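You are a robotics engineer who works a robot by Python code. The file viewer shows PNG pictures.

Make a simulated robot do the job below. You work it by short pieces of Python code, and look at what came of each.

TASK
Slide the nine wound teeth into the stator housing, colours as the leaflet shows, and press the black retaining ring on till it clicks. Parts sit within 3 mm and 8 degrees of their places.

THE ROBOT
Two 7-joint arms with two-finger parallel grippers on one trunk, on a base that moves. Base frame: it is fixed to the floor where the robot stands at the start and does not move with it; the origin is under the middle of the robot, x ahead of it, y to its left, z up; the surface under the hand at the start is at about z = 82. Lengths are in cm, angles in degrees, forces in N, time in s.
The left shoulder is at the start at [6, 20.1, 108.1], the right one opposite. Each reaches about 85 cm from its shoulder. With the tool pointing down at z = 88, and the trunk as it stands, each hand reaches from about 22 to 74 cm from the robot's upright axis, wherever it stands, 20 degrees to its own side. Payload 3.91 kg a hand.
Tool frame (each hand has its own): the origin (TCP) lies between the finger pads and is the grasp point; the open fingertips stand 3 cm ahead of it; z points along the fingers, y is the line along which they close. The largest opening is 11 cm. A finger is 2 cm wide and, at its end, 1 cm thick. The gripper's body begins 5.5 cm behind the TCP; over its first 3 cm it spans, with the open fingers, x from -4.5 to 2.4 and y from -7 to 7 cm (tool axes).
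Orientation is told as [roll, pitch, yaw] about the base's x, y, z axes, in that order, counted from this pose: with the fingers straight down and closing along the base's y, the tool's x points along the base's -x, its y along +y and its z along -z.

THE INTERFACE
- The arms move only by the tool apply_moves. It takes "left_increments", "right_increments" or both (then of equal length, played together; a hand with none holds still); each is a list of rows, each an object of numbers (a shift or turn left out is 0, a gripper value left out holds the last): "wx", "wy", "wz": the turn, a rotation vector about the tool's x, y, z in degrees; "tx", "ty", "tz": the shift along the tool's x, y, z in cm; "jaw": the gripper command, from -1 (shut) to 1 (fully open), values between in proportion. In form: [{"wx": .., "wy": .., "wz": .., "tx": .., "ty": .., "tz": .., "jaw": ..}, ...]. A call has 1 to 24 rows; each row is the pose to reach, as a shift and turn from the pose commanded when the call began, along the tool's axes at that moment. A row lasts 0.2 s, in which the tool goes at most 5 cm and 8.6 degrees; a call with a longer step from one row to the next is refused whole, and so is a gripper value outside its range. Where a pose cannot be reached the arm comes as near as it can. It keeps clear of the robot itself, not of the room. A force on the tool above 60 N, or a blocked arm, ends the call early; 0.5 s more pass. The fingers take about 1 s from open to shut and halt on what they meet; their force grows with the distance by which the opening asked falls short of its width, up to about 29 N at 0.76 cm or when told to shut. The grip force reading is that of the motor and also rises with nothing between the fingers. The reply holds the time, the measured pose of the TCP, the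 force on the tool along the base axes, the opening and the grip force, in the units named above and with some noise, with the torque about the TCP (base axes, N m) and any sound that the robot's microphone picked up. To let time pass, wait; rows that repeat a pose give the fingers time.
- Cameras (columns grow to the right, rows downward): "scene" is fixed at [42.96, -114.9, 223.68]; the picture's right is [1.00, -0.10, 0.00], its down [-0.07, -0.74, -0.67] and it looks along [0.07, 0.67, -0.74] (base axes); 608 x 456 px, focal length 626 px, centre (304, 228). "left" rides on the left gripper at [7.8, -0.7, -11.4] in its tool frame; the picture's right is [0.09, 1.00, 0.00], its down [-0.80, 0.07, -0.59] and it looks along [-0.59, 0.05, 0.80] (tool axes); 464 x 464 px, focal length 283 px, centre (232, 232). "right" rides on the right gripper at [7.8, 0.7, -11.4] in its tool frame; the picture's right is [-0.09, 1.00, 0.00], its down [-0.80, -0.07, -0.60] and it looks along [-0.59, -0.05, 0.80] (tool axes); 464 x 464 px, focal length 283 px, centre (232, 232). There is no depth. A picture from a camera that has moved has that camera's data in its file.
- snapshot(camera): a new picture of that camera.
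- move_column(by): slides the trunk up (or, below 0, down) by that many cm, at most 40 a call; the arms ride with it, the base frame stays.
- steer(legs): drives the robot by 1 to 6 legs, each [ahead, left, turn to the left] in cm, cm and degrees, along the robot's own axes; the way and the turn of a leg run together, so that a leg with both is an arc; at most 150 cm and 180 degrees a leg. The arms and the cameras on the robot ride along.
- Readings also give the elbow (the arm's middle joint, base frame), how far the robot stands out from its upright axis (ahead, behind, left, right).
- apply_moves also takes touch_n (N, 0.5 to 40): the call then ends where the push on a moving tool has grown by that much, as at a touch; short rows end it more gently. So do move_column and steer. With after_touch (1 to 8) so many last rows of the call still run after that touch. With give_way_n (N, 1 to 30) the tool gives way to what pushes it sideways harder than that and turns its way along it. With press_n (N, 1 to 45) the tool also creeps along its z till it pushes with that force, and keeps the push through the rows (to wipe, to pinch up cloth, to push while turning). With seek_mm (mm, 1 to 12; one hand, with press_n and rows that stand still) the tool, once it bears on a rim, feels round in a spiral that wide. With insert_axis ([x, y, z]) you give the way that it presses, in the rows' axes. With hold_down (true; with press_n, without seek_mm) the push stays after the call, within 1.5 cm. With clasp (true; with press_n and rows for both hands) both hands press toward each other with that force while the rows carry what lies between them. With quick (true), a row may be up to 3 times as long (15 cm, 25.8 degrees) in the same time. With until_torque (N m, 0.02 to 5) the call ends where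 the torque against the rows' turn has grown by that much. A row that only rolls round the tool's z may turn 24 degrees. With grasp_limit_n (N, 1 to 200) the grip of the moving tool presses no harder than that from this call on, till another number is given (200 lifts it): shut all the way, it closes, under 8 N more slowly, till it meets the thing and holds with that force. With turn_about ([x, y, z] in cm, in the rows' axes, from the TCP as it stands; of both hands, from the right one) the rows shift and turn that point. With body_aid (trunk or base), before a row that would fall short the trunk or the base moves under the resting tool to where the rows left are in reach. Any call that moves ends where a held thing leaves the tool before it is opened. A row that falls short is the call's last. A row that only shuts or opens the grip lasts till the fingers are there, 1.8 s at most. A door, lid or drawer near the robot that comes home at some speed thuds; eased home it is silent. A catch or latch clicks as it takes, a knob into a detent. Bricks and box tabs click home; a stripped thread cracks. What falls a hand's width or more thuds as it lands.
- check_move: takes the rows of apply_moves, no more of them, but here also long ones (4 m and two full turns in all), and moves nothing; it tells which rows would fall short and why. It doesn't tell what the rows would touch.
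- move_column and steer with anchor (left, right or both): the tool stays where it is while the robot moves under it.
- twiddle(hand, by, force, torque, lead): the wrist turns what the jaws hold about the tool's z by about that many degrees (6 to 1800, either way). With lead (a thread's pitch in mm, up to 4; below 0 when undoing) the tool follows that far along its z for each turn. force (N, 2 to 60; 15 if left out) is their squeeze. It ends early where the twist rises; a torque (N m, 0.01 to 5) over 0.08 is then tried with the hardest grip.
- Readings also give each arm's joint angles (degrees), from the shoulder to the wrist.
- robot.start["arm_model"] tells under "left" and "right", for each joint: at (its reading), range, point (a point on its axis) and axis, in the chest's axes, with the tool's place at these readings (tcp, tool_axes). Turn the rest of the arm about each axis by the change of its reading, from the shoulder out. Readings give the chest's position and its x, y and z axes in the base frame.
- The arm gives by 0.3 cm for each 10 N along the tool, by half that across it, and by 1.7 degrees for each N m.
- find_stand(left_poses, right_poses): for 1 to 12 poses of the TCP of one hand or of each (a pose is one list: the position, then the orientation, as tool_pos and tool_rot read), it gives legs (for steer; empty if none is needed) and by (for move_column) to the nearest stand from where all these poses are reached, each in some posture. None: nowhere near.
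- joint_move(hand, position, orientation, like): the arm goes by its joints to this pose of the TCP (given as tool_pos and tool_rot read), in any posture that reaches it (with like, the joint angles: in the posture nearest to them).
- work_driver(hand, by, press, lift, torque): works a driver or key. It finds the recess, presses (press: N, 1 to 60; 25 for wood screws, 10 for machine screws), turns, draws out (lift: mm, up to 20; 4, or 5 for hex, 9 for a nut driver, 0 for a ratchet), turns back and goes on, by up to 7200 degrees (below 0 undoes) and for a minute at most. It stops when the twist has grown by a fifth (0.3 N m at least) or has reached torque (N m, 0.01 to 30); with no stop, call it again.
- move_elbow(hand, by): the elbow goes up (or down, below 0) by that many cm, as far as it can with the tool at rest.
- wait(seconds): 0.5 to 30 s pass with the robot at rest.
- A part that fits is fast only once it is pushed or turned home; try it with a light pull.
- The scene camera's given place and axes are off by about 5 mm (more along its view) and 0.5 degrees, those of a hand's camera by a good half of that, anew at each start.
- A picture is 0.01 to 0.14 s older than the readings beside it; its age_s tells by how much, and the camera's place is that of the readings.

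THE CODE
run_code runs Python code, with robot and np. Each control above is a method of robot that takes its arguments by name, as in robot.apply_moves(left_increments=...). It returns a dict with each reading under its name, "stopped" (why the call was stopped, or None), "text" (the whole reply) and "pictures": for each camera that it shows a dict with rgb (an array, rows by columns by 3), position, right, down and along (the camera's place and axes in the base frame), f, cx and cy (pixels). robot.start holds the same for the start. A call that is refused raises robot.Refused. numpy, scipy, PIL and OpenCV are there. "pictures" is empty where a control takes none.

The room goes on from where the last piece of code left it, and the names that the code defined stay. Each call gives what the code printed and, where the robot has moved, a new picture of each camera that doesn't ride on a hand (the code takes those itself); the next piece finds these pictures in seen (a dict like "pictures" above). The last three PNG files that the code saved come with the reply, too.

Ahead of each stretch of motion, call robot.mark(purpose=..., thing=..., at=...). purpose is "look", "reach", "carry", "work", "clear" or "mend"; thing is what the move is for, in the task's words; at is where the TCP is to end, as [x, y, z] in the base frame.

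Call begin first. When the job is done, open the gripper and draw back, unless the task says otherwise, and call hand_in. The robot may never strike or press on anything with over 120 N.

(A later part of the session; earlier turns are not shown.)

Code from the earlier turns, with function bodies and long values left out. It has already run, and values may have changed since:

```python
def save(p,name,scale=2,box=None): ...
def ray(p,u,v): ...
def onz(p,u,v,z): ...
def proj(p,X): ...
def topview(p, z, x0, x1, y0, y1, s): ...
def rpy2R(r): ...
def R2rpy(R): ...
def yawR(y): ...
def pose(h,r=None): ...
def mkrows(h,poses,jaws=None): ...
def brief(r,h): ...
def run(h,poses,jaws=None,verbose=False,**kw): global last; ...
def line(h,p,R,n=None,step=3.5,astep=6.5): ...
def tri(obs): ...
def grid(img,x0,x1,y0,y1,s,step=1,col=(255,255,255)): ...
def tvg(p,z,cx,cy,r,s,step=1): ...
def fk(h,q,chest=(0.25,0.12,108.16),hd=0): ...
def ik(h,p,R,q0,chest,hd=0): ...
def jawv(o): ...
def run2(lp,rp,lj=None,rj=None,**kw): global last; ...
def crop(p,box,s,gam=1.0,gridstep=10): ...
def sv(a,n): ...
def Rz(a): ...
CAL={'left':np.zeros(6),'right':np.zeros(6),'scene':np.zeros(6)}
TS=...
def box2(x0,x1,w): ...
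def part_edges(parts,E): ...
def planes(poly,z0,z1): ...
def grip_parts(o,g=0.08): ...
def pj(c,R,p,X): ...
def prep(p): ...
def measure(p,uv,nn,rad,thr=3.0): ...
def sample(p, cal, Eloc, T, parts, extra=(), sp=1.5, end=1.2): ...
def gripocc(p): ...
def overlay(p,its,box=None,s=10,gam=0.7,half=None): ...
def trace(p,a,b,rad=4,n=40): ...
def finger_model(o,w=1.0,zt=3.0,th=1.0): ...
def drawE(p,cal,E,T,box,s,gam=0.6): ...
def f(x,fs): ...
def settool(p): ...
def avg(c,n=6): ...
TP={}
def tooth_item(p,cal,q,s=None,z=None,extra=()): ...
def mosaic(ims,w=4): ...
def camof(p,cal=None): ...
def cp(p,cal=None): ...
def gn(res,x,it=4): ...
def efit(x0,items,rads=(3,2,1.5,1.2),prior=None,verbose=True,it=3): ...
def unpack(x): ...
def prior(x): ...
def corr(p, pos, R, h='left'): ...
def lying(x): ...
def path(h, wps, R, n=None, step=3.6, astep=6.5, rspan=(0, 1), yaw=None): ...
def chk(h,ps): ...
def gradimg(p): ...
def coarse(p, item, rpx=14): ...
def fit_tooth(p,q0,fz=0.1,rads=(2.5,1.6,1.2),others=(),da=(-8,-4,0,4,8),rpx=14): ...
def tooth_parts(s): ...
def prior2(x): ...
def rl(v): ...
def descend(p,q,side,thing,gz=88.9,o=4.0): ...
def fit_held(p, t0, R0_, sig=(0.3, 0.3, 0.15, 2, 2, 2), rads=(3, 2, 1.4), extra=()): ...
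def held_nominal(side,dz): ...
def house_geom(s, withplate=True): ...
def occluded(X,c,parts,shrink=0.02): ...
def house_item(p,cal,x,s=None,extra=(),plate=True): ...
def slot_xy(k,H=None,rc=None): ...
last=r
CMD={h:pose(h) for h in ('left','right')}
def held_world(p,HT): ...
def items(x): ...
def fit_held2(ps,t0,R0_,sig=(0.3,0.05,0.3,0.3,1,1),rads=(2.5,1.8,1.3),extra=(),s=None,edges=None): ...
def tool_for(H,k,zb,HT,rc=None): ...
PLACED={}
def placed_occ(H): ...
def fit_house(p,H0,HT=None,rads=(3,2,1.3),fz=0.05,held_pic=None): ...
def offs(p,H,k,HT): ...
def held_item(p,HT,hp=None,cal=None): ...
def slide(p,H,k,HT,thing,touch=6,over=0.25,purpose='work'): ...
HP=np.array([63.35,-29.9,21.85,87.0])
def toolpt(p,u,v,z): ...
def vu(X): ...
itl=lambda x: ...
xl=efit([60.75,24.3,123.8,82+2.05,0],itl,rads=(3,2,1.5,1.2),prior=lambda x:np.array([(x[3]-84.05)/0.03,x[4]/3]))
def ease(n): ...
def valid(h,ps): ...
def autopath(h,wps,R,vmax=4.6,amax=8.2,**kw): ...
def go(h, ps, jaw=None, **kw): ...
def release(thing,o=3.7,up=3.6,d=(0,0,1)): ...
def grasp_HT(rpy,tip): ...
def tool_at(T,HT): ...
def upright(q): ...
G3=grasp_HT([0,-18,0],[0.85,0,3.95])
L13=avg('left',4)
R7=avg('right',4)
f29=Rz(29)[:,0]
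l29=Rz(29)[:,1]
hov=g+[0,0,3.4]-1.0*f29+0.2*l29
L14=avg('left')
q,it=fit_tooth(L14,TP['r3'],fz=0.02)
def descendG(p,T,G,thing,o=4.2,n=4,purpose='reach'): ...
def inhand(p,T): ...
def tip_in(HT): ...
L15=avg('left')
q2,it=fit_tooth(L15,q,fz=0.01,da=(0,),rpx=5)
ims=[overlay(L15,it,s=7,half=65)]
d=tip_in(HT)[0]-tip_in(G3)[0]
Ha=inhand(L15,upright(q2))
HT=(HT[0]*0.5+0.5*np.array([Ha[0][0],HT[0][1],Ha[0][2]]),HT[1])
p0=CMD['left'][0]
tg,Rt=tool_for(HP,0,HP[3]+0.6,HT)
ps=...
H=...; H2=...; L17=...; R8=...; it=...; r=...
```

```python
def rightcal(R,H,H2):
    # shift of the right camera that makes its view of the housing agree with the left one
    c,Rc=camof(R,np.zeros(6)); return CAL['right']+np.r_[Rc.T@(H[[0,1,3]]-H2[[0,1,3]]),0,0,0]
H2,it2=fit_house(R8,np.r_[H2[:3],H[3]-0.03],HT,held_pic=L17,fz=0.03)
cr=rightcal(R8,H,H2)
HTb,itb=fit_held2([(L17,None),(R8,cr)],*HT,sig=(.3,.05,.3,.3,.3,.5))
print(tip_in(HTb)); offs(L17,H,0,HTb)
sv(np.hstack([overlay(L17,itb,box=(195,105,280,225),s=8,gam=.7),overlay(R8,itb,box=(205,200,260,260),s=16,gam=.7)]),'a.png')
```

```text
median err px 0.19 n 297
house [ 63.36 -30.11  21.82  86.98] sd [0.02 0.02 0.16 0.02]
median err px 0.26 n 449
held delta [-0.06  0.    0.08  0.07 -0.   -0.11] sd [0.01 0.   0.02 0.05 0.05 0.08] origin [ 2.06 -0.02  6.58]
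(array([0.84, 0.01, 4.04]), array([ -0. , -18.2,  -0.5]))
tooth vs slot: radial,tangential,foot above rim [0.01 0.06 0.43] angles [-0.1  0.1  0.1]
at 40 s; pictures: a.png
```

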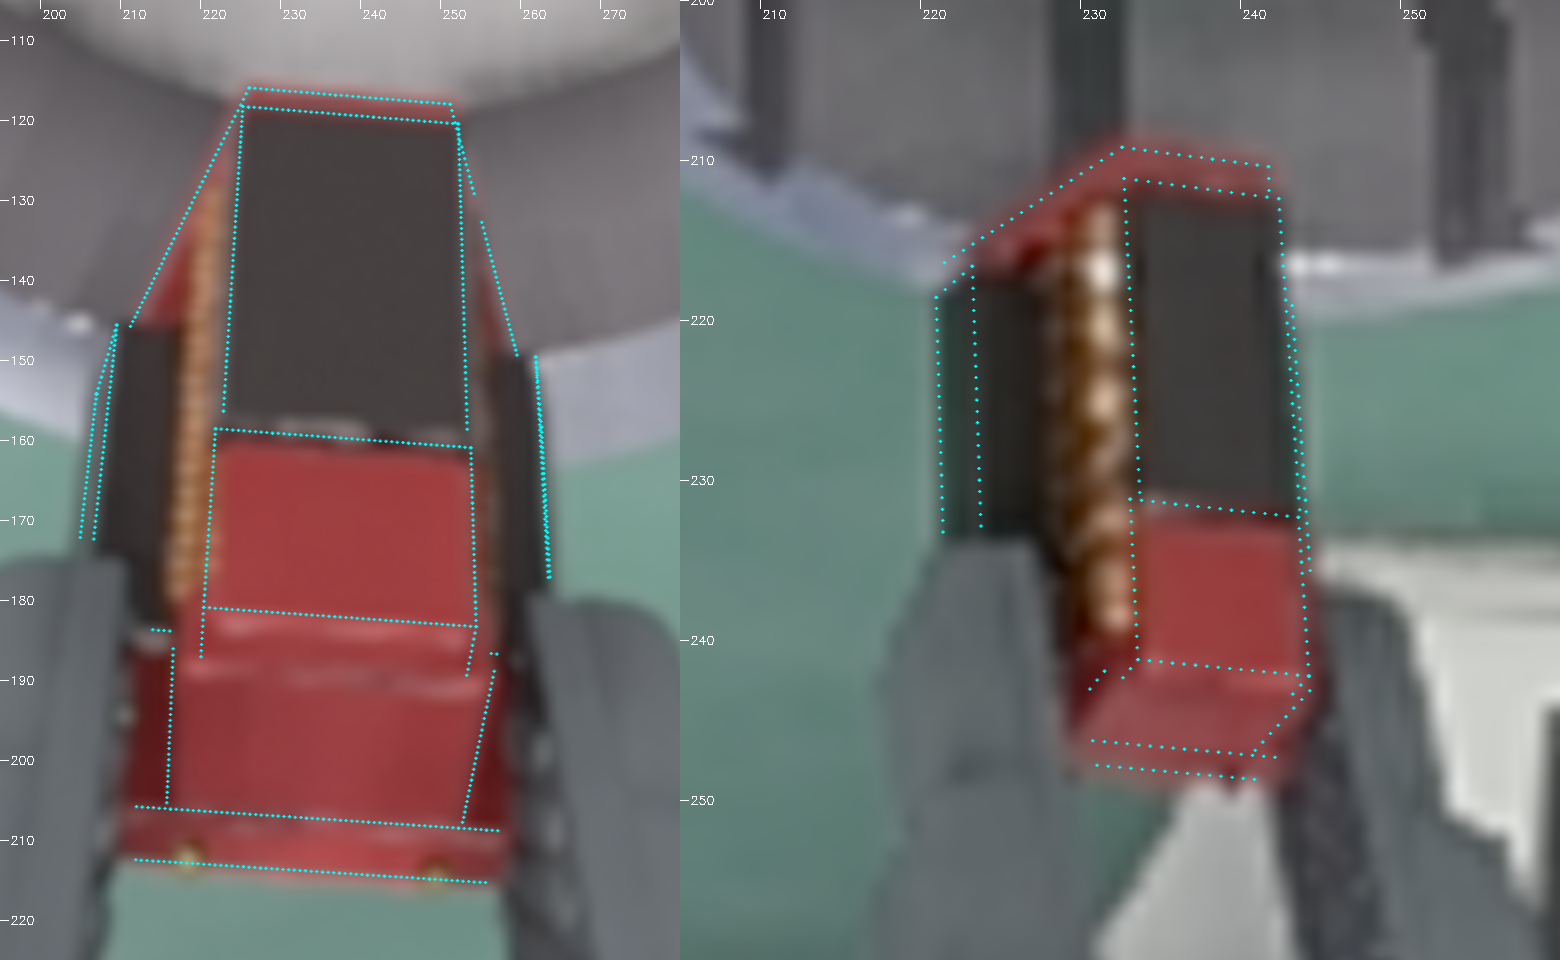

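```python
HT=(0.6*HTb[0]+0.4*HT[0],HTb[1]); offs(L17,H,0,HT)
r=slide(L17,H,0,HT,'red wound tooth')
L18=avg('left'); R9=avg('right')
H,it=fit_house(L18,H,HT); offs(L18,H,0,HT)
sv(np.hstack([overlay(L18,it+[held_item(L18,HT)],box=(110,20,360,260),s=3.5,gam=.7),crop(R9,(190,160,300,244),10,.7)]),'a.png')
```

```text
tooth vs slot: radial,tangential,foot above rim [-0.02  0.07  0.45] angles [-0.1  0.1  0.1]
t 42.5 stop None pos [67.11, -28.54, 90.0] rot [-0.2, -18.2, 21.5] F [0.5, 0.2, 0.5] T [0.02, -0.06, 0.0] open 2.54 grip 28.7 q [-42.0, 67.5, -6.9, 70.1, -33.0, 50.4, 80.7]
went down 4.5 of 4.07
[]
median err px 0.25 n 925
house [ 63.51 -30.02  21.87  86.95] sd [0.   0.   0.03 0.  ]
tooth vs slot: radial,tangential,foot above rim [-0.02 -0.   -3.68] angles [-0.3 -0.1  0. ]
at 43 s; pictures: scene, a.png
```

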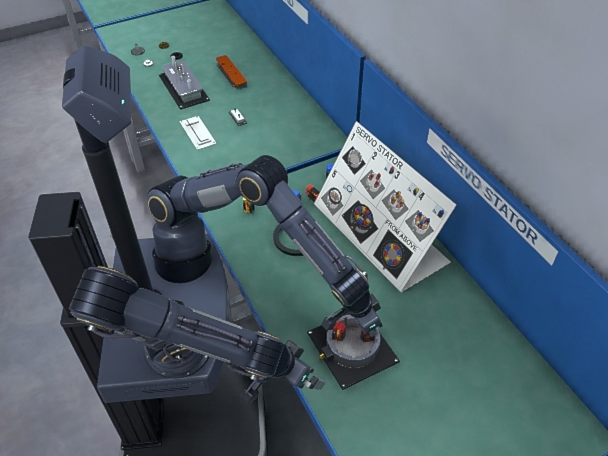

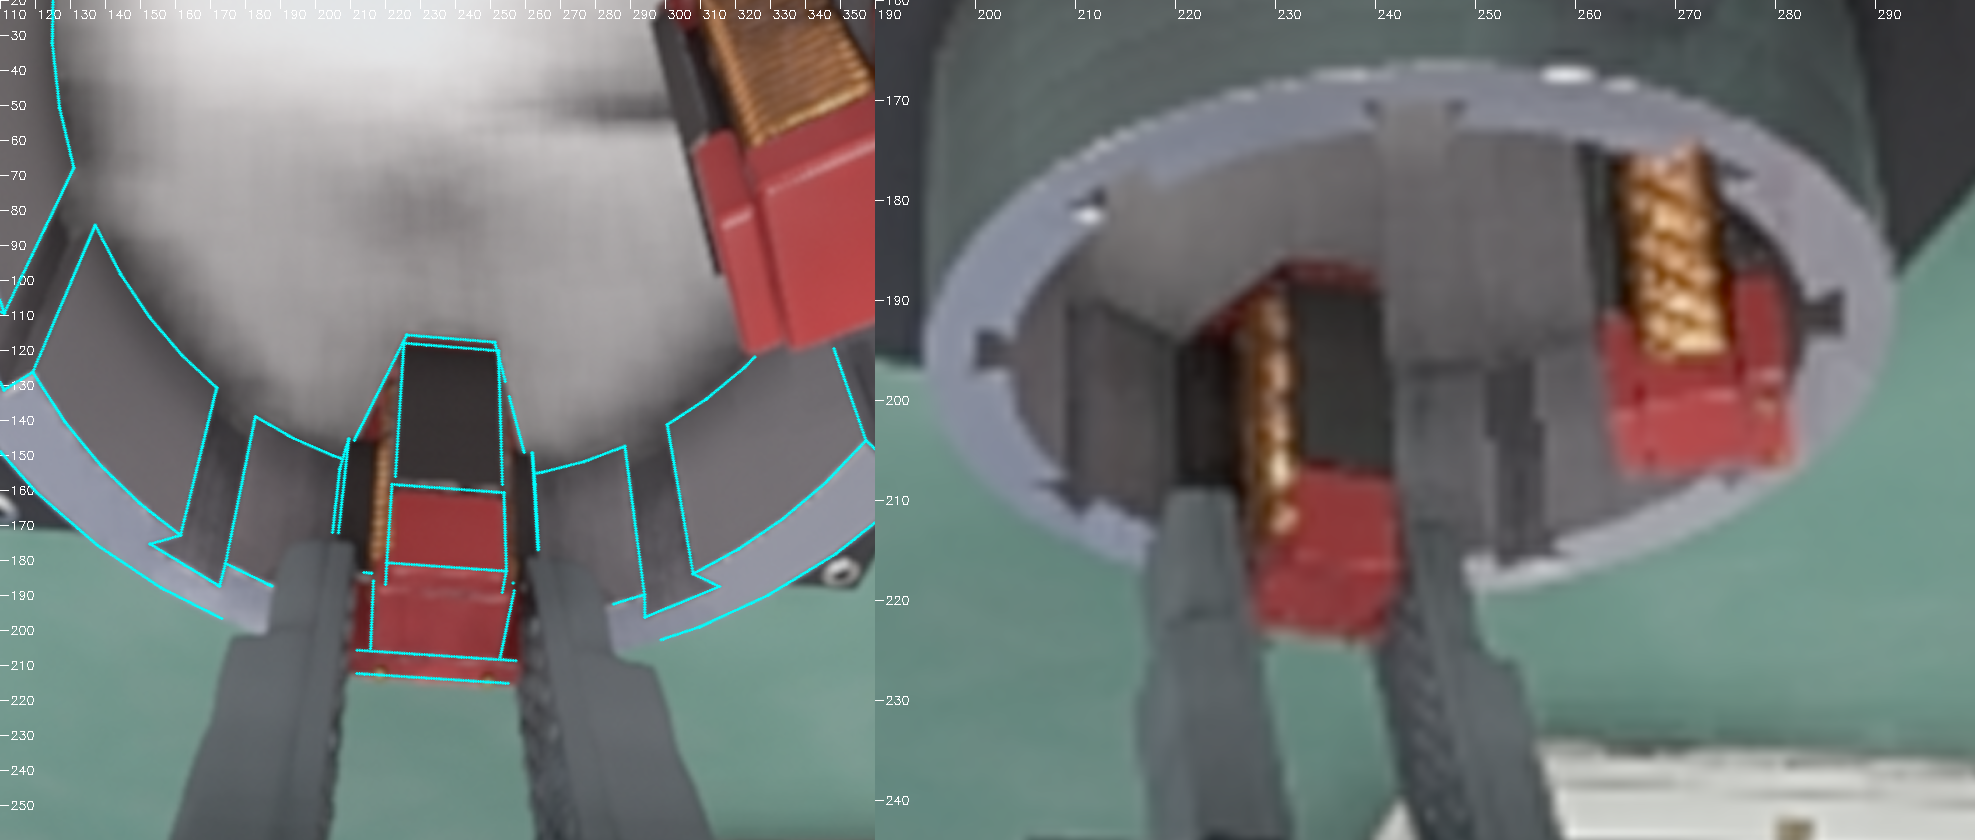

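```python
PLACED[0]='red'
r=release('red wound tooth',o=3.7,up=3.6)
R10=avg('right',4)
XL=xl.copy(); XL[3]=84.03; XL[4]=0
G2=grasp_HT([0,45,180],[1.0,0,4.3])
g,Rg=tool_at(lying(XL),G2); print('pick',g,R2rpy(Rg))
tg,Rt=tool_for(HP,6,HP[3]+0.6,G2); print('ins',tg,R2rpy(Rt))
CH=np.array(last['chest position'])
def iktrace(ps,q=None,every=2):
    q=np.array(last['left_joint angles']) if q is None else q
    for i,(p,R) in enumerate(ps):
        q,e=ik('left',p,R,q,CH); cam=p+R@[9.5,-0.8,-12.5]; pts=fk('left',q,CH)[2]
        if i%every==0 or i==len(ps)-1: print(rl(p),rl(R2rpy(R)),q,e,'cam',rl(cam),'wrist',rl(pts[5]))
    return q
p0=CMD['left'][0]; d2=Rz(123.2)[:,0]
hov=g+[0,0,3.6]+0.6*d2
ps=autopath('left',[p0+[-3,5,4],[53,10,98],hov+[-2,1,8],hov],Rg,rspan=(0.05,0.85))
qq=iktrace(ps); chk('left',ps); chk('left',ps+[(g,Rg)])
sav=CMD['left']; CMD['left']=(g,Rg)
ps2=autopath('left',[g+[0,0,4]+0.5*d2,g+[-5,0,14],[52,0,99],tg+[-1,4,6],tg+[0,0,3],tg],Rt,rspan=(0.12,0.88))
CMD['left']=sav
print(len(ps2)); iktrace(ps2,qq)
sv(crop(R10,(190,150,300,235),10,.7),'a.png')
```

```text
t 44.2 stop None pos [66.99, -28.48, 93.74] rot [-0.3, -18.3, 21.2] F [1.3, 0.2, -0.3] T [-0.01, -0.05, -0.03] open 3.66 grip 0.2 q [-41.9, 64.1, -5.0, 69.8, -33.6, 54.3, 79.7]
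pick [57.33545828 29.67742246 85.15132034] [  0.         -45.         -56.76701708]
ins [ 62.93765063 -32.77930293  94.02132034] [-0.   45.   81.85]
[66.5, -27.5, 94.5] [0.0, -18.3, 21.3] [-50.  64. -20.  72. -17.  51.  70.] 0.0 cam [54.8, -33.0, 103.4] wrist [60.6, -29.8, 113.7]
[63.7, -21.9, 97.5] [-1.6, -20.4, 15.1] [-53.  51. -24.  90. -20.  41.  64.] 0.0 cam [51.0, -25.8, 105.9] wrist [56.6, -23.3, 116.8]
[60.8, -13.6, 97.8] [-3.8, -24.5, 3.7] [-54.  39. -32. 111. -19.  22.  45.] 0.0 cam [47.0, -14.4, 105.3] wrist [52.0, -13.2, 116.2]
[58.0, -5.2, 97.9] [-5.2, -28.9, -7.9] [-43.  25. -34. 125. -11.   9.  11.] 0.0 cam [43.9, -2.9, 104.2] wrist [48.6, -1.9, 115.8]
[55.5, 3.3, 97.9] [-5.6, -33.4, -19.9] [ 14.  12.   7. 131.   5.   9. -39.] 0.0 cam [41.7, 8.7, 103.1] wrist [45.5, 9.0, 114.7]
[54.1, 12.0, 97.7] [-4.8, -38.0, -32.6] [ 43.  11.  14. 124.  37.  28. -99.] 0.0 cam [41.5, 20.4, 101.8] wrist [44.5, 20.4, 113.8]
[54.1, 20.8, 97.4] [-2.5, -42.2, -46.2] [  56.   18.   13.  108.   32.   49. -116.] 0.0 cam [43.2, 31.8, 100.2] wrist [45.0, 31.5, 112.7]
[55.0, 29.4, 96.0] [0.0, -45.0, -56.8] [  62.   30.   14.   87.   25.   65. -122.] 0.0 cam [45.9, 41.9, 98.2] wrist [47.2, 41.4, 110.8]
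[56.7, 30.3, 89.9] [0.0, -45.0, -56.8] [  63.   40.   16.   82.   22.   61. -123.] 0.0 cam [47.5, 42.9, 92.0] wrist [49.0, 42.4, 104.6]
[57.0, 30.2, 88.8] [0.0, -45.0, -56.8] [  64.   42.   17.   82.   22.   60. -124.] 0.0 cam [47.8, 42.8, 90.9] wrist [48.8, 42.3, 103.0]
18 every row is in reach
19 every row is in reach
27
[57.3, 29.8, 86.1] [0.0, -45.0, -56.8] [  64.   45.   18.   81.   21.   57. -124.] 0.0 cam [48.1, 42.4, 88.2] wrist [49.6, 42.0, 101.0]
[56.1, 30.0, 91.1] [0.0, -45.0, -56.8] [  63.   38.   16.   84.   23.   61. -124.] 0.0 cam [46.9, 42.6, 93.3] wrist [48.6, 41.9, 105.6]
[53.4, 28.8, 96.8] [-6.9, -42.6, -46.9] [  62.   27.   12.   91.   25.   65. -116.] 0.0 cam [43.4, 40.6, 99.6] wrist [45.5, 40.6, 111.3]
[52.3, 23.2, 99.1] [-18.5, -35.1, -28.5] [ 53.  17.   8. 102.  25.  60. -96.] 0.0 cam [40.8, 33.1, 103.6] wrist [45.5, 34.2, 115.2]
[52.2, 16.7, 99.1] [-26.0, -25.3, -13.7] [ 43.  13.   6. 111.  22.  53. -72.] 0.0 cam [40.2, 24.6, 105.5] wrist [46.3, 27.6, 115.7]
[52.4, 10.3, 99.1] [-30.2, -14.3, -1.2] [ 31.  12.   5. 116.  19.  47. -45.] 0.0 cam [40.6, 16.1, 107.6] wrist [48.2, 21.0, 116.4]
[53.0, 3.8, 99.1] [-31.9, -2.6, 10.1] [ 19.  14.   6. 118.  16.  44. -17.] 0.0 cam [42.1, 7.9, 109.7] wrist [50.4, 14.1, 116.9]
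[54.0, -2.6, 99.2] [-31.3, 9.1, 21.1] [ 10.  19.   7. 116.  15.  43.   9.] 0.0 cam [44.8, 0.1, 111.7] wrist [52.9, 8.6, 116.7]
[55.5, -8.9, 99.4] [-28.2, 20.4, 32.9] [  3.  26.  10. 112.  15.  42.  33.] 0.0 cam [48.5, -7.2, 113.4] wrist [55.4, 2.6, 116.2]
[57.3, -15.1, 99.5] [-22.3, 30.9, 46.6] [ -2.  33.  13. 105.  16.  42.  54.] 0.0 cam [53.0, -13.9, 114.6] wrist [58.3, -2.7, 116.2]
[59.3, -21.3, 99.8] [-12.6, 39.6, 63.2] [-6. 41. 16. 97. 16. 42. 74.] 0.0 cam [57.9, -19.9, 115.3] wrist [60.9, -8.0, 115.5]
[61.4, -27.4, 99.8] [0.0, 45.0, 81.9] [-9. 50. 19. 88. 16. 42. 92.] 0.0 cam [62.5, -25.4, 115.4] wrist [63.4, -13.2, 113.9]
[62.9, -32.5, 96.8] [0.0, 45.0, 81.9] [-13.  59.  19.  80.  14.  40.  95.] 0.0 cam [63.9, -30.5, 112.3] wrist [65.0, -18.0, 110.8]
[62.9, -32.8, 94.0] [0.0, 45.0, 81.9] [-12.  62.  19.  80.  13.  37.  94.] 0.0 cam [64.0, -30.8, 109.6] wrist [65.0, -18.1, 108.2]
at 44 s; pictures: scene, a.png
```

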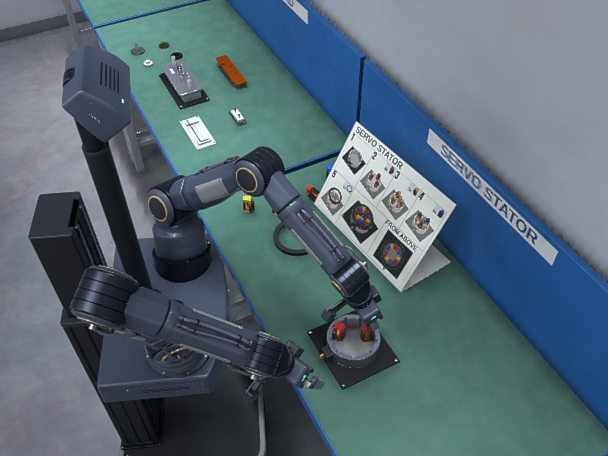

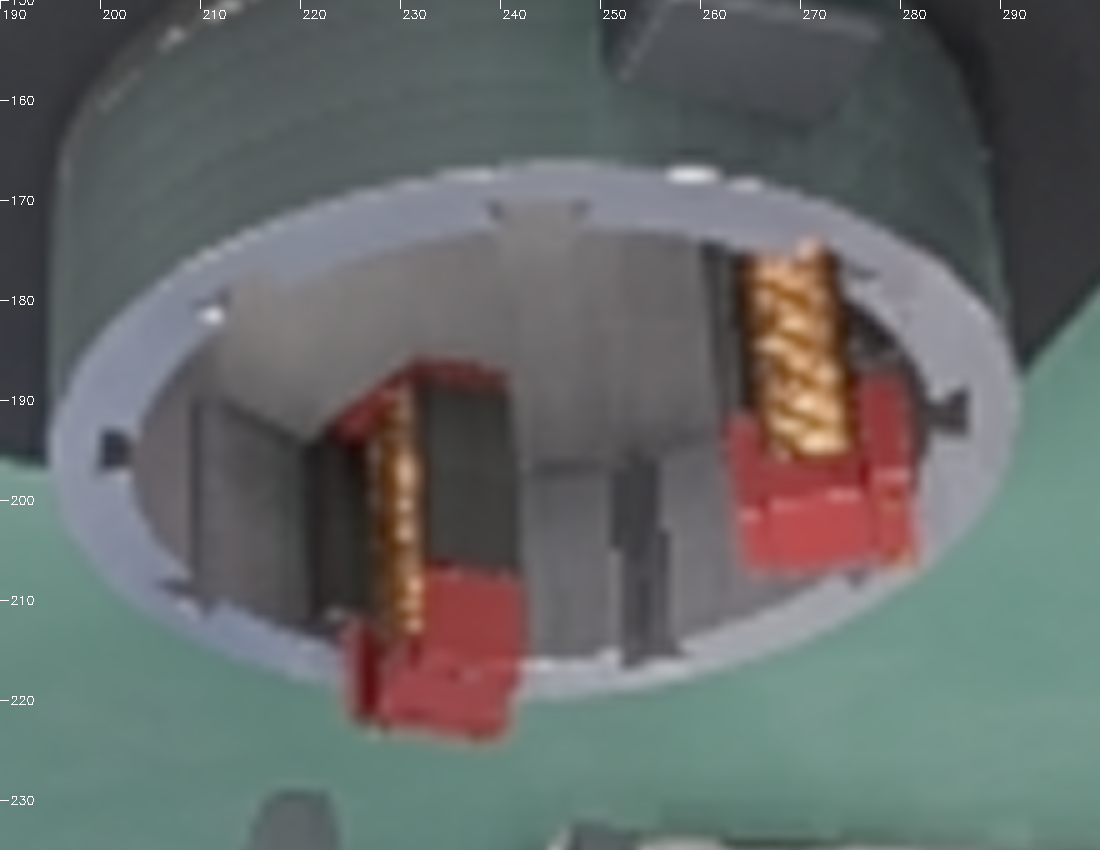

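```python
def sm(s,a,b):
    t=np.clip((s-a)/(b-a),0,1); return 0.6*t+0.4*(3*t*t-2*t**3)
def custom(h,wps,Rf,vmax=4.6,amax=8.2):
    for n in range(4,60):
        ps=[(p,Rf(s)) for (p,_),s in zip(path(h,wps,CMD[h][1],n=n),ease(n))]; a,b=valid(h,ps)
        if a<=vmax and b<=amax: return ps
e0=R2rpy(CMD['left'][1]); e1=R2rpy(Rg)
ps=custom('left',[p0+[-3,5,4],[55,10,98],hov+[-1,0,8],hov],lambda s:rpy2R([e0[0]*(1-s),e0[1]+8*sm(s,0,0.35)+(e1[1]-e0[1]-8)*sm(s,0.5,0.92),e0[2]+(e1[2]-e0[2])*sm(s,0.03,0.8)]))
iktrace(ps)
if chk('left',ps):
    robot.mark(purpose='mend',thing='fallen red wound tooth',at=rl(hov))
    r=go('left',ps,jaw=jawv(4.2))
    L19=avg('left'); print(L19['tool']['left'][0],R2rpy(L19['tool']['left'][1]))
    parts=tooth_parts(TS); EL=part_edges(parts,[(k,kind,i) for k in (0,1,2,3,4,5) for kind in 'tv' for i in range(len(parts[k][0]))])
    itl=lambda x:[(L19,None,EL,lying(x),parts,())]
    sv(np.hstack([overlay(L19,itl(XL),s=8,half=55,gam=.6),crop(L19,(0,0,464,440),2)]),'a.png')
```

```text
[66.6, -27.6, 94.4] [0.0, -18.0, 21.3] [-50.  64. -20.  72. -17.  51.  70.] 0.0 cam [54.9, -33.1, 103.3] wrist [60.6, -29.8, 113.7]
[64.1, -22.9, 97.2] [0.0, -16.1, 15.7] [-49.  53. -20.  84. -18.  48.  62.] 0.0 cam [52.2, -27.1, 106.6] wrist [58.8, -24.2, 117.1]
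[62.0, -15.6, 97.8] [0.0, -13.1, 5.0] [-43.  42. -18.  97. -19.  42.  45.] 0.0 cam [50.0, -17.4, 107.8] wrist [57.1, -16.4, 118.0]
[59.9, -8.2, 97.8] [0.0, -10.6, -7.8] [-33.  33. -16. 106. -19.  40.  24.] 0.0 cam [48.3, -7.4, 108.4] wrist [56.2, -8.0, 118.0]
[58.0, -0.8, 97.9] [0.0, -10.3, -21.5] [-20.  24. -13. 113. -20.  38.   0.] 0.0 cam [46.9, 2.7, 108.5] wrist [54.4, 0.5, 118.0]
[56.4, 6.8, 97.9] [0.0, -14.0, -34.9] [ -1.  17.  -7. 116. -15.  36. -32.] 0.0 cam [45.9, 13.1, 107.7] wrist [52.5, 9.5, 117.6]
[55.6, 14.4, 97.6] [0.0, -23.9, -46.7] [ 27.  14.   3. 114.   7.  37. -78.] 0.0 cam [45.6, 23.8, 105.2] wrist [49.7, 20.4, 116.3]
[55.6, 22.0, 97.3] [0.0, -35.0, -55.8] [  48.   21.    9.  101.   21.   52. -111.] 0.0 cam [46.5, 33.9, 102.1] wrist [49.0, 31.9, 113.8]
[56.1, 29.2, 95.4] [0.0, -43.8, -56.8] [  60.   31.   14.   86.   24.   64. -121.] 0.0 cam [47.0, 41.7, 97.8] wrist [48.6, 40.8, 110.7]
[56.9, 30.2, 89.8] [0.0, -45.0, -56.8] [  63.   40.   16.   82.   22.   60. -123.] 0.0 cam [47.7, 42.8, 91.9] wrist [49.0, 42.4, 104.6]
[57.0, 30.2, 88.8] [0.0, -45.0, -56.8] [  64.   42.   17.   82.   22.   60. -124.] 0.0 cam [47.8, 42.8, 90.9] wrist [48.8, 42.3, 103.0]
20 every row is in reach
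t 49.2 stop None pos [57.08, 30.1, 88.52] rot [-0.3, -45.1, -56.8] F [-0.2, 0.4, 0.8] T [-0.02, -0.02, -0.01] open 4.27 grip 0.1 q [68.9, 43.3, 25.8, 81.8, 14.8, 58.2, -118.6]
[57.18692559 30.15115989 88.52775323] [ -0.33116274 -45.18372697 -56.62765632]
at 49 s; pictures: scene, a.png
```

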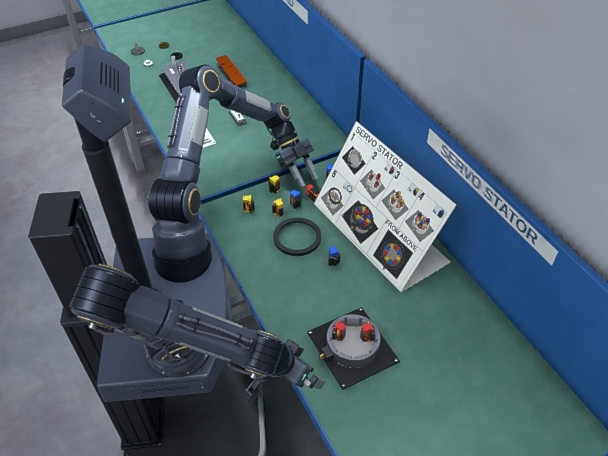

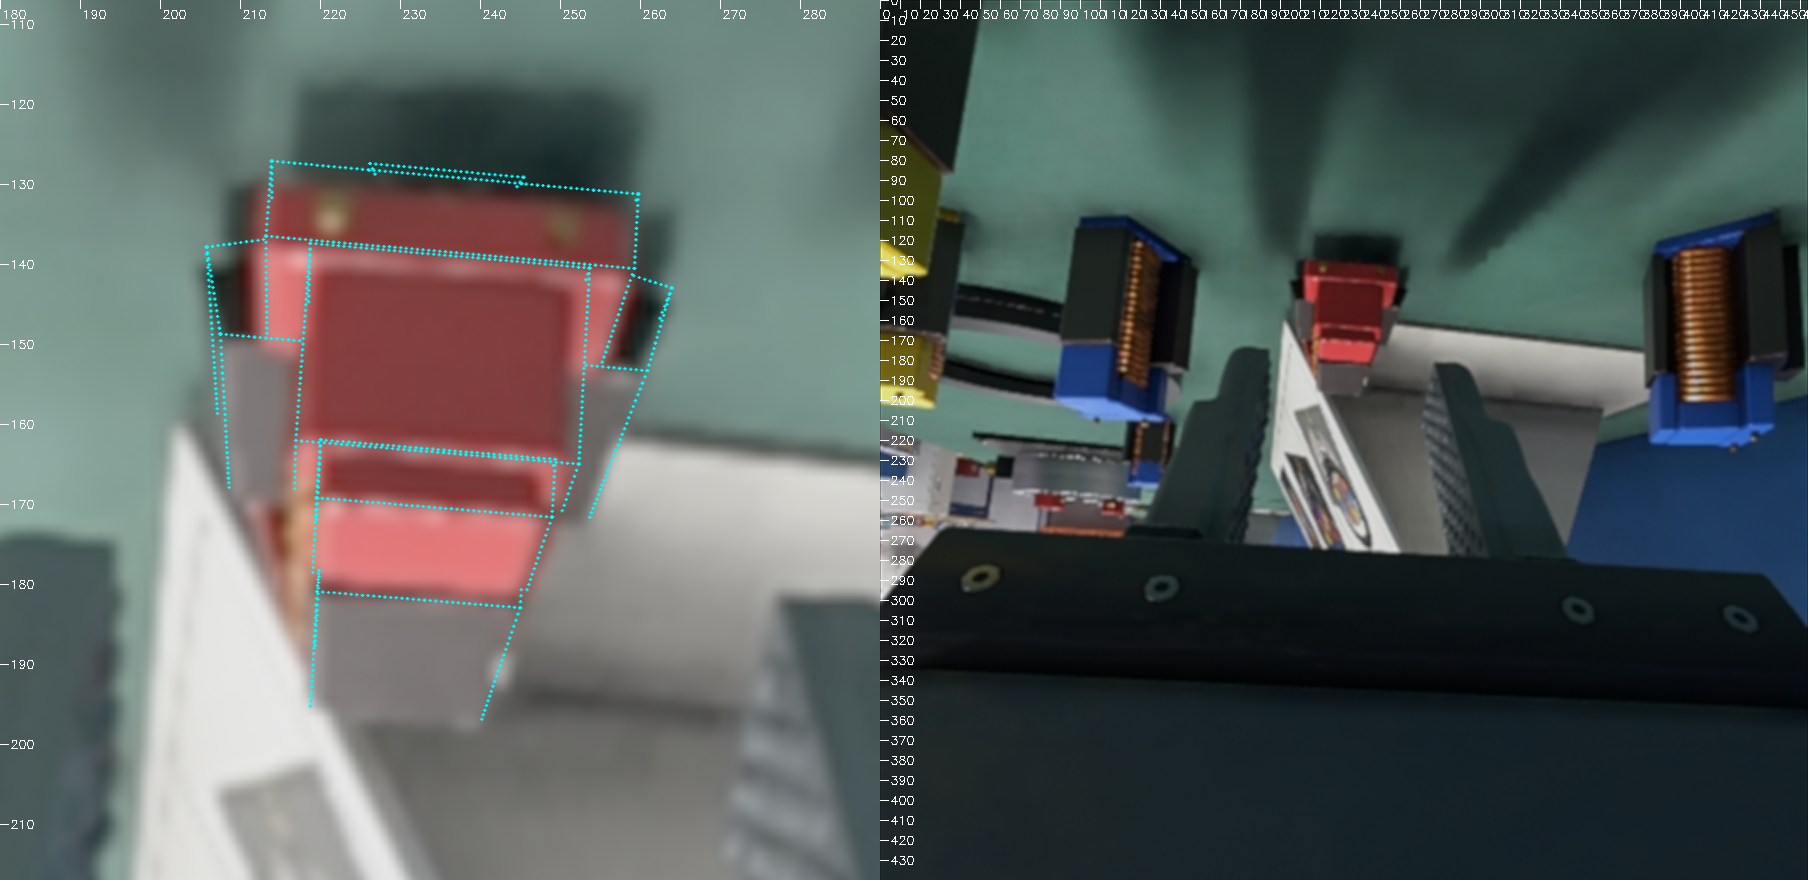

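```python
def fit_lying(p,X0,sd=0.15):
    d=Rz(X0[2])[:2,0]
    it=lambda x:[(p,None,EL,lying(x),parts,())]
    x=efit(X0,it,rads=(2.5,1.8,1.2),prior=lambda x:np.array([(x[3]-84.03)/0.04,x[4]/1,(x[:2]-X0[:2])@d/sd*2,(x[2]-X0[2])/0.5]))
    print(x.round(2),'along',((x[:2]-X0[:2])@d).round(2),efit.sd.round(2)); return x,it(x)
x1,it=fit_lying(L19,XL)
r=descendG(L19,lying(x1),G2,'fallen red wound tooth',purpose='mend')
L20=avg('left'); x2,it=fit_lying(L20,x1)
HT=inhand(L20,lying(x2)); print('tip in tooth',tip_in(HT),'want',tip_in(G2))
sv(np.hstack([overlay(L20,it,s=7,half=65,gam=.6),crop(L20,(0,0,464,455),2)]),'a.png')
```

```text
median err px 0.47 n 271
[ 60.86  24.25 123.73  84.01  -0.12] along -0.05 [0.02 0.02 0.15 0.01 0.2 ]
t 51.1 stop None pos [57.27, 29.68, 85.04] rot [0.0, -44.7, -56.5] F [-0.5, -0.6, -1.1] T [0.03, 0.0, 0.0] open 4.27 grip 0.0 q [68.8, 47.2, 25.3, 82.0, 14.2, 54.0, -120.4]
median err px 0.53 n 283
[ 60.81  24.21 123.77  84.01  -0.21] along -0.01 [0.02 0.02 0.18 0.01 0.19]
tip in tooth (array([1.01, 0.03, 4.41]), array([  -0.3,   45.3, -180. ])) want (array([ 1. , -0. ,  4.3]), array([  0.,  45., 180.]))
at 51 s; pictures: scene, a.png
```

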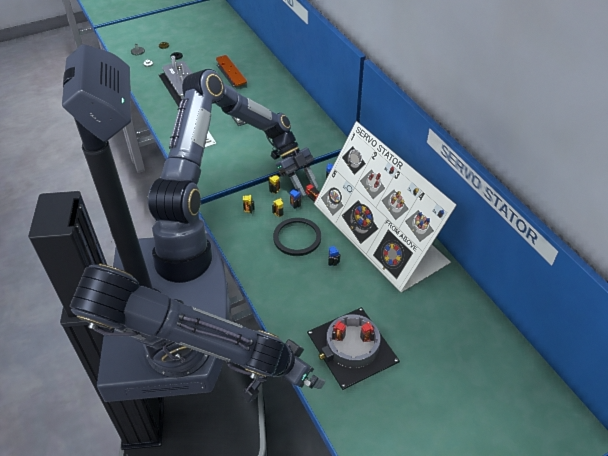

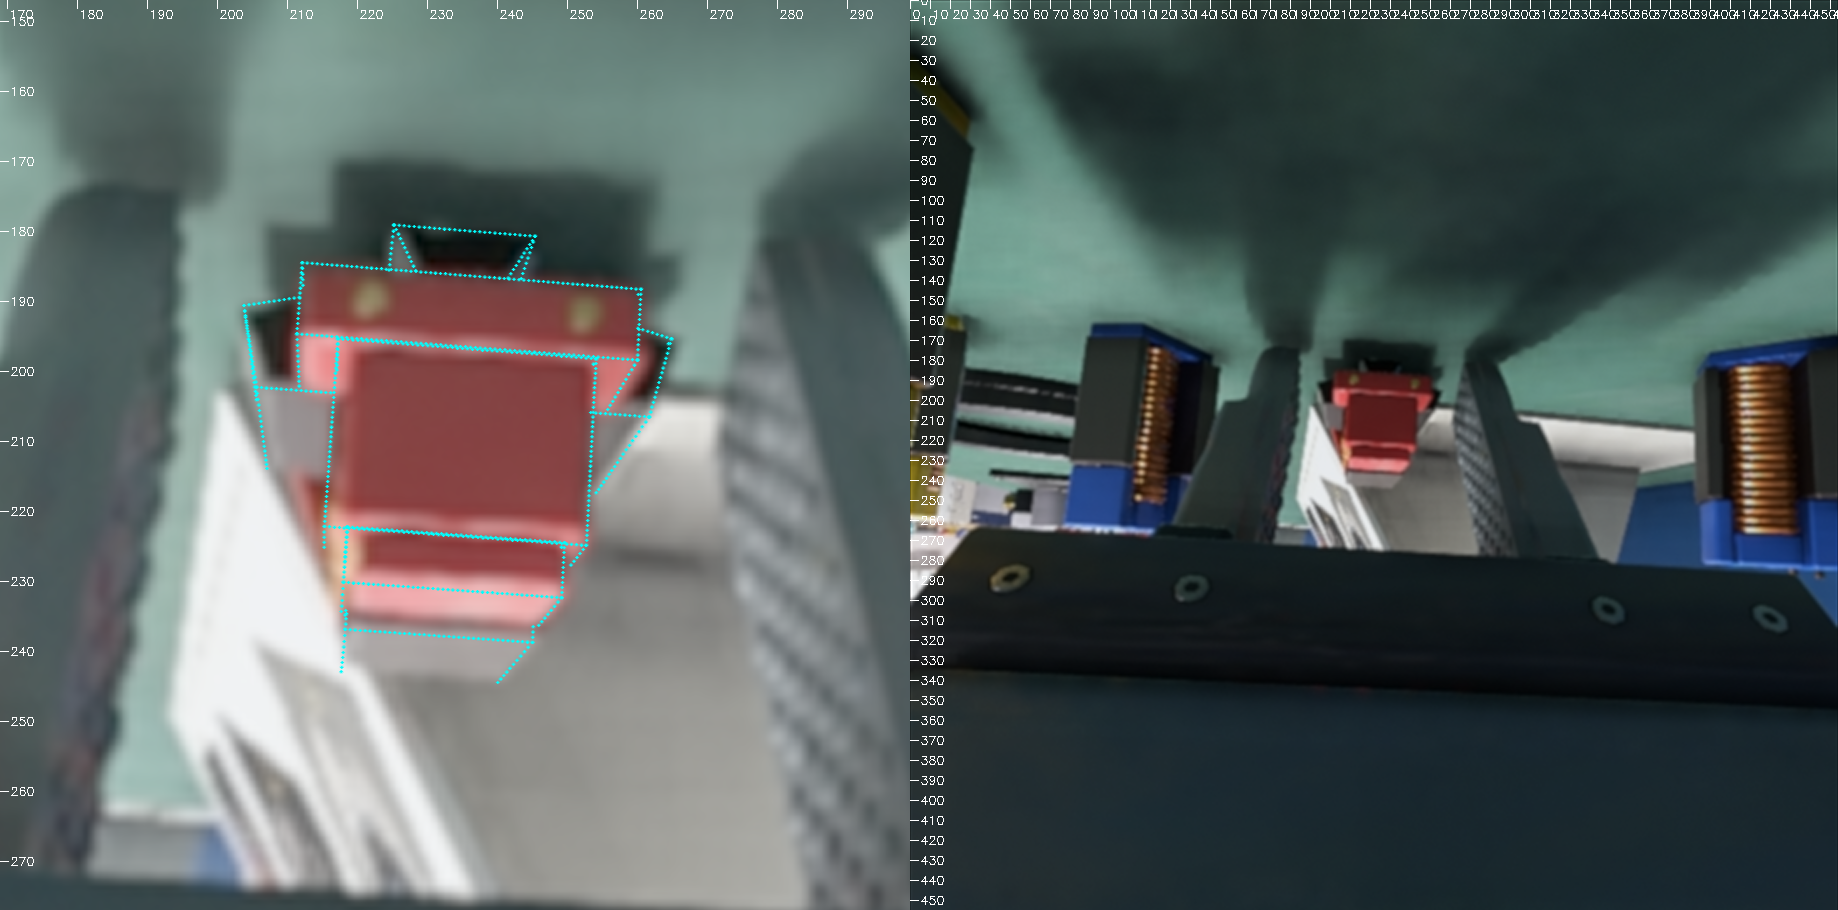

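```python
p,R=CMD['left']; p1=p-0.14*d2
r=run('left',[(p1,R),(p1,R)],[jawv(4.2),-1])
L21=avg('left'); x3,it=fit_lying(L21,x2)
HT=inhand(L21,lying(x3)); print('tip in tooth',tip_in(HT))
sv(np.hstack([overlay(L21,it,s=7,half=65,gam=.6),crop(L21,(170,145,300,275),7,.6)]),'a.png')
```

```text
t 52.3 stop None pos [57.36, 29.59, 85.08] rot [0.3, -44.9, -56.6] F [0.9, -0.1, 0.5] T [0.04, 0.04, 0.01] open 2.55 grip 29.0 q [68.8, 47.3, 25.4, 82.1, 14.4, 53.8, -120.4]
median err px 0.4 n 210
[ 60.94  24.25 123.8   83.96   0.44] along -0.04 [0.02 0.03 0.2  0.01 0.23]
tip in tooth (array([ 1.06, -0.07,  4.36]), array([ -0.2,  45.1, 179.3]))
at 52 s; pictures: scene, a.png
```

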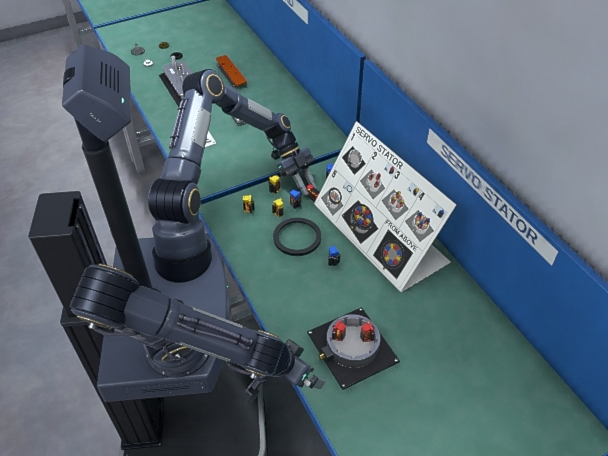

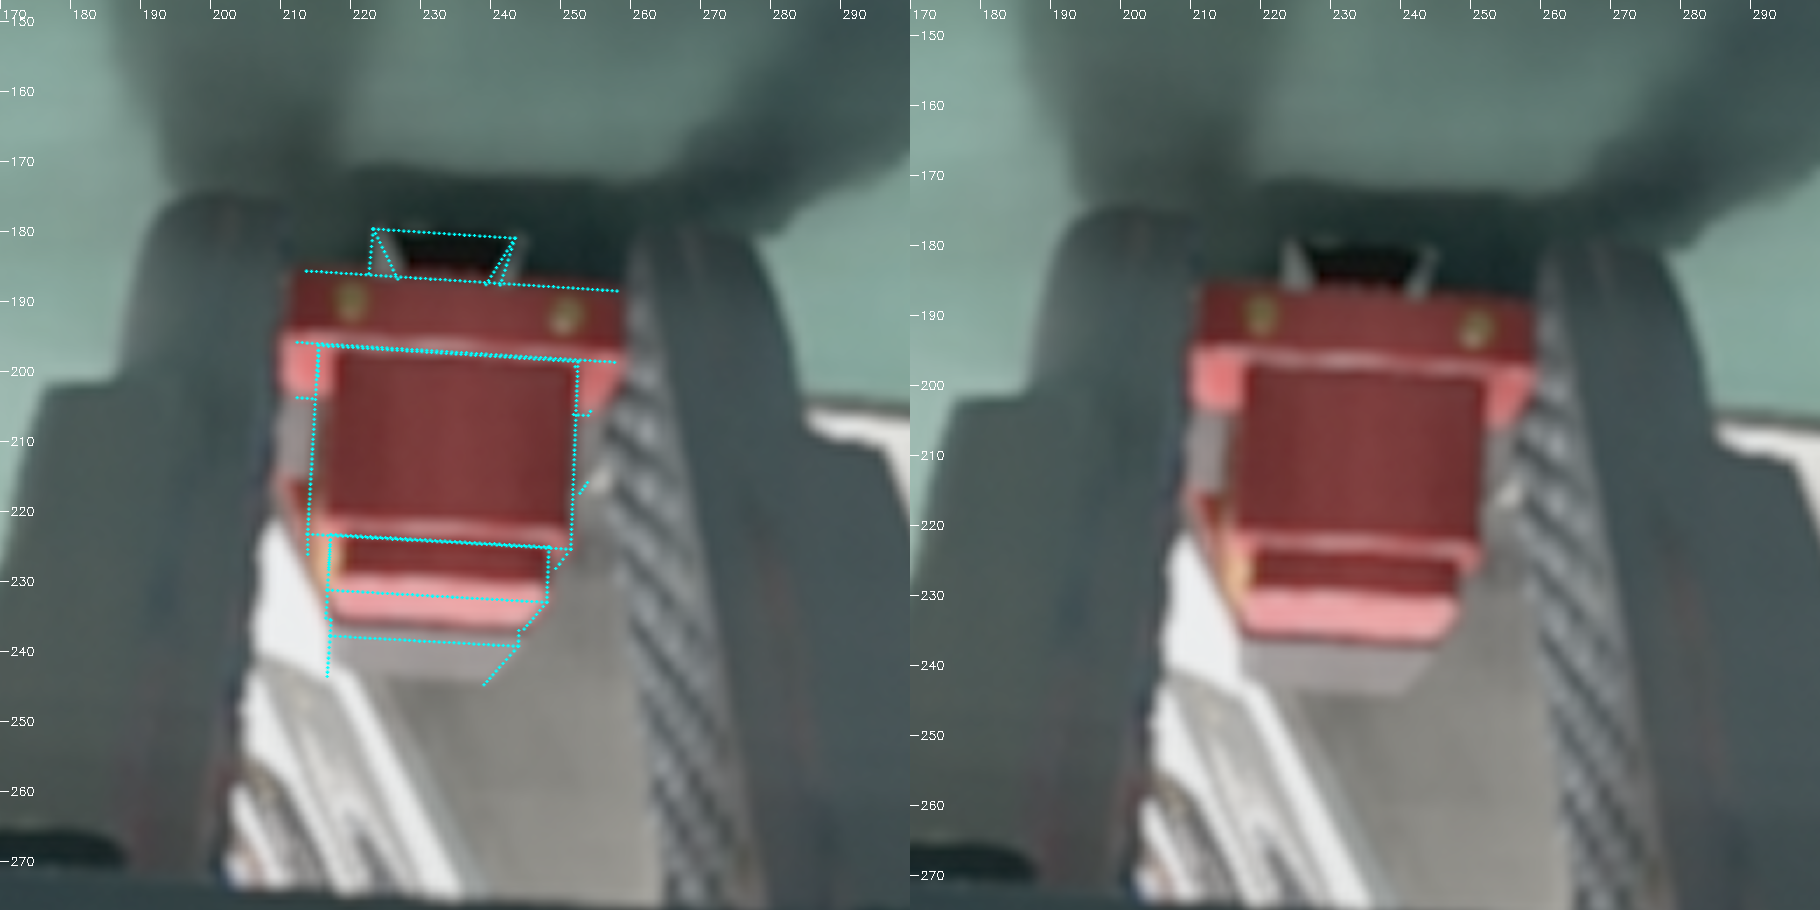

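```python
HT=(HT[0]*[1,0,1]+[0,-0.02,0],grasp_HT([0,45.1,180],[0,0,0])[1])
p0,R=CMD['left']
ps=[(p0+a*d2+[0,0,b],R) for a,b in ((0.5,0.15),(1.3,0.6),(2.0,2.0),(2.6,4.5),(3.0,7.2))]
tg,Rt=tool_for(HP,6,HP[3]+0.9,HT)
robot.mark(purpose='carry',thing='red wound tooth',at=rl(tg))
r=run('left',ps)
L22=avg('left',4)
d=np.abs(L22['f32'][185:240,212:258]-L21['f32'][185:240,212:258]).mean()
HTc,itc=fit_held2([(L22,None)],*HT,sig=(.3,.1,.3,1,2,1),edges=[(k,kind,i) for k in (0,1,2,3,4,5) for kind in 'tv' for i in range(len(parts[k][0]))])
p0=CMD['left'][0]
ps2=autopath('left',[p0+[-2,-1,6],[52,0,99],tg+[-1,4,5.5],tg+[0,0,2.5],tg],Rt,rspan=(0.02,0.92),amax=8.45)
iktrace(ps2); chk('left',ps2[:24]); print(len(ps2))
sv(np.hstack([overlay(L22,itc,box=(170,145,300,275),s=7,gam=.6),crop(L22,(0,0,464,455),2)]),'a.png')
```

```text
t 53.9 stop None pos [55.8, 32.08, 92.43] rot [0.2, -44.9, -56.6] F [0.6, -0.2, -2.7] T [0.04, 0.02, -0.01] open 2.55 grip 29.0 q [71.1, 38.7, 26.6, 80.9, 15.3, 63.3, -117.8]
median err px 0.31 n 208
held delta [-0.11 -0.02  0.17  0.01  0.48 -0.16] sd [0.02 0.01 0.03 0.16 0.22 0.16] origin [-3.92 -0.03  5.53]
[55.2, 31.8, 93.6] [0.5, -44.8, -56.5] [  64.   35.   15.   82.   24.   65. -123.] 0.0 cam [45.9, 44.3, 95.7] wrist [47.4, 43.7, 108.4]
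[53.6, 29.4, 98.1] [-10.0, -40.7, -41.1] [  60.   25.   11.   89.   24.   66. -109.] 0.0 cam [43.0, 40.6, 101.4] wrist [46.2, 40.8, 113.8]
[53.1, 22.4, 98.7] [-20.5, -32.3, -23.8] [ 51.  18.   8. 102.  23.  57. -89.] 0.0 cam [41.4, 31.6, 103.7] wrist [46.6, 33.3, 114.8]
[52.9, 15.3, 98.8] [-27.1, -22.1, -9.6] [ 40.  14.   6. 112.  21.  50. -64.] 0.0 cam [40.8, 22.4, 105.9] wrist [47.3, 25.9, 115.3]
[53.0, 8.2, 98.9] [-30.6, -10.8, 2.5] [ 27.  13.   6. 117.  17.  45. -36.] 0.0 cam [41.4, 13.4, 108.1] wrist [49.2, 18.4, 116.3]
[53.6, 1.2, 99.0] [-31.6, 1.0, 13.7] [ 15.  16.   6. 118.  15.  42.  -7.] 0.0 cam [43.2, 4.7, 110.3] wrist [51.2, 11.8, 116.5]
[54.8, -5.8, 99.2] [-30.3, 12.7, 24.9] [  5.  22.   8. 115.  14.  41.  19.] 0.0 cam [46.3, -3.6, 112.2] wrist [53.8, 5.0, 116.6]
[56.6, -12.7, 99.4] [-26.4, 24.0, 37.3] [ -1.  30.  11. 108.  15.  41.  43.] 0.0 cam [50.5, -11.3, 113.8] wrist [57.1, -0.7, 116.3]
[58.7, -19.5, 99.6] [-19.4, 34.0, 51.8] [ -6.  39.  14. 100.  15.  42.  64.] 0.0 cam [55.3, -18.3, 114.9] wrist [59.9, -6.8, 115.3]
[61.0, -26.2, 99.8] [-8.3, 42.0, 69.8] [-10.  48.  17.  90.  15.  42.  84.] 0.0 cam [60.5, -24.6, 115.4] wrist [62.7, -12.6, 114.4]
[62.7, -32.2, 97.3] [-0.0, 45.1, 81.8] [-13.  58.  19.  81.  14.  40.  95.] 0.0 cam [63.8, -30.1, 112.8] wrist [64.7, -17.8, 111.3]
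[62.9, -32.8, 94.4] [-0.0, 45.1, 81.8] [-12.  62.  20.  80.  13.  37.  94.] 0.0 cam [64.0, -30.8, 109.9] wrist [64.9, -18.5, 108.5]
23 every row is in reach
23
at 54 s; pictures: scene, a.png
```

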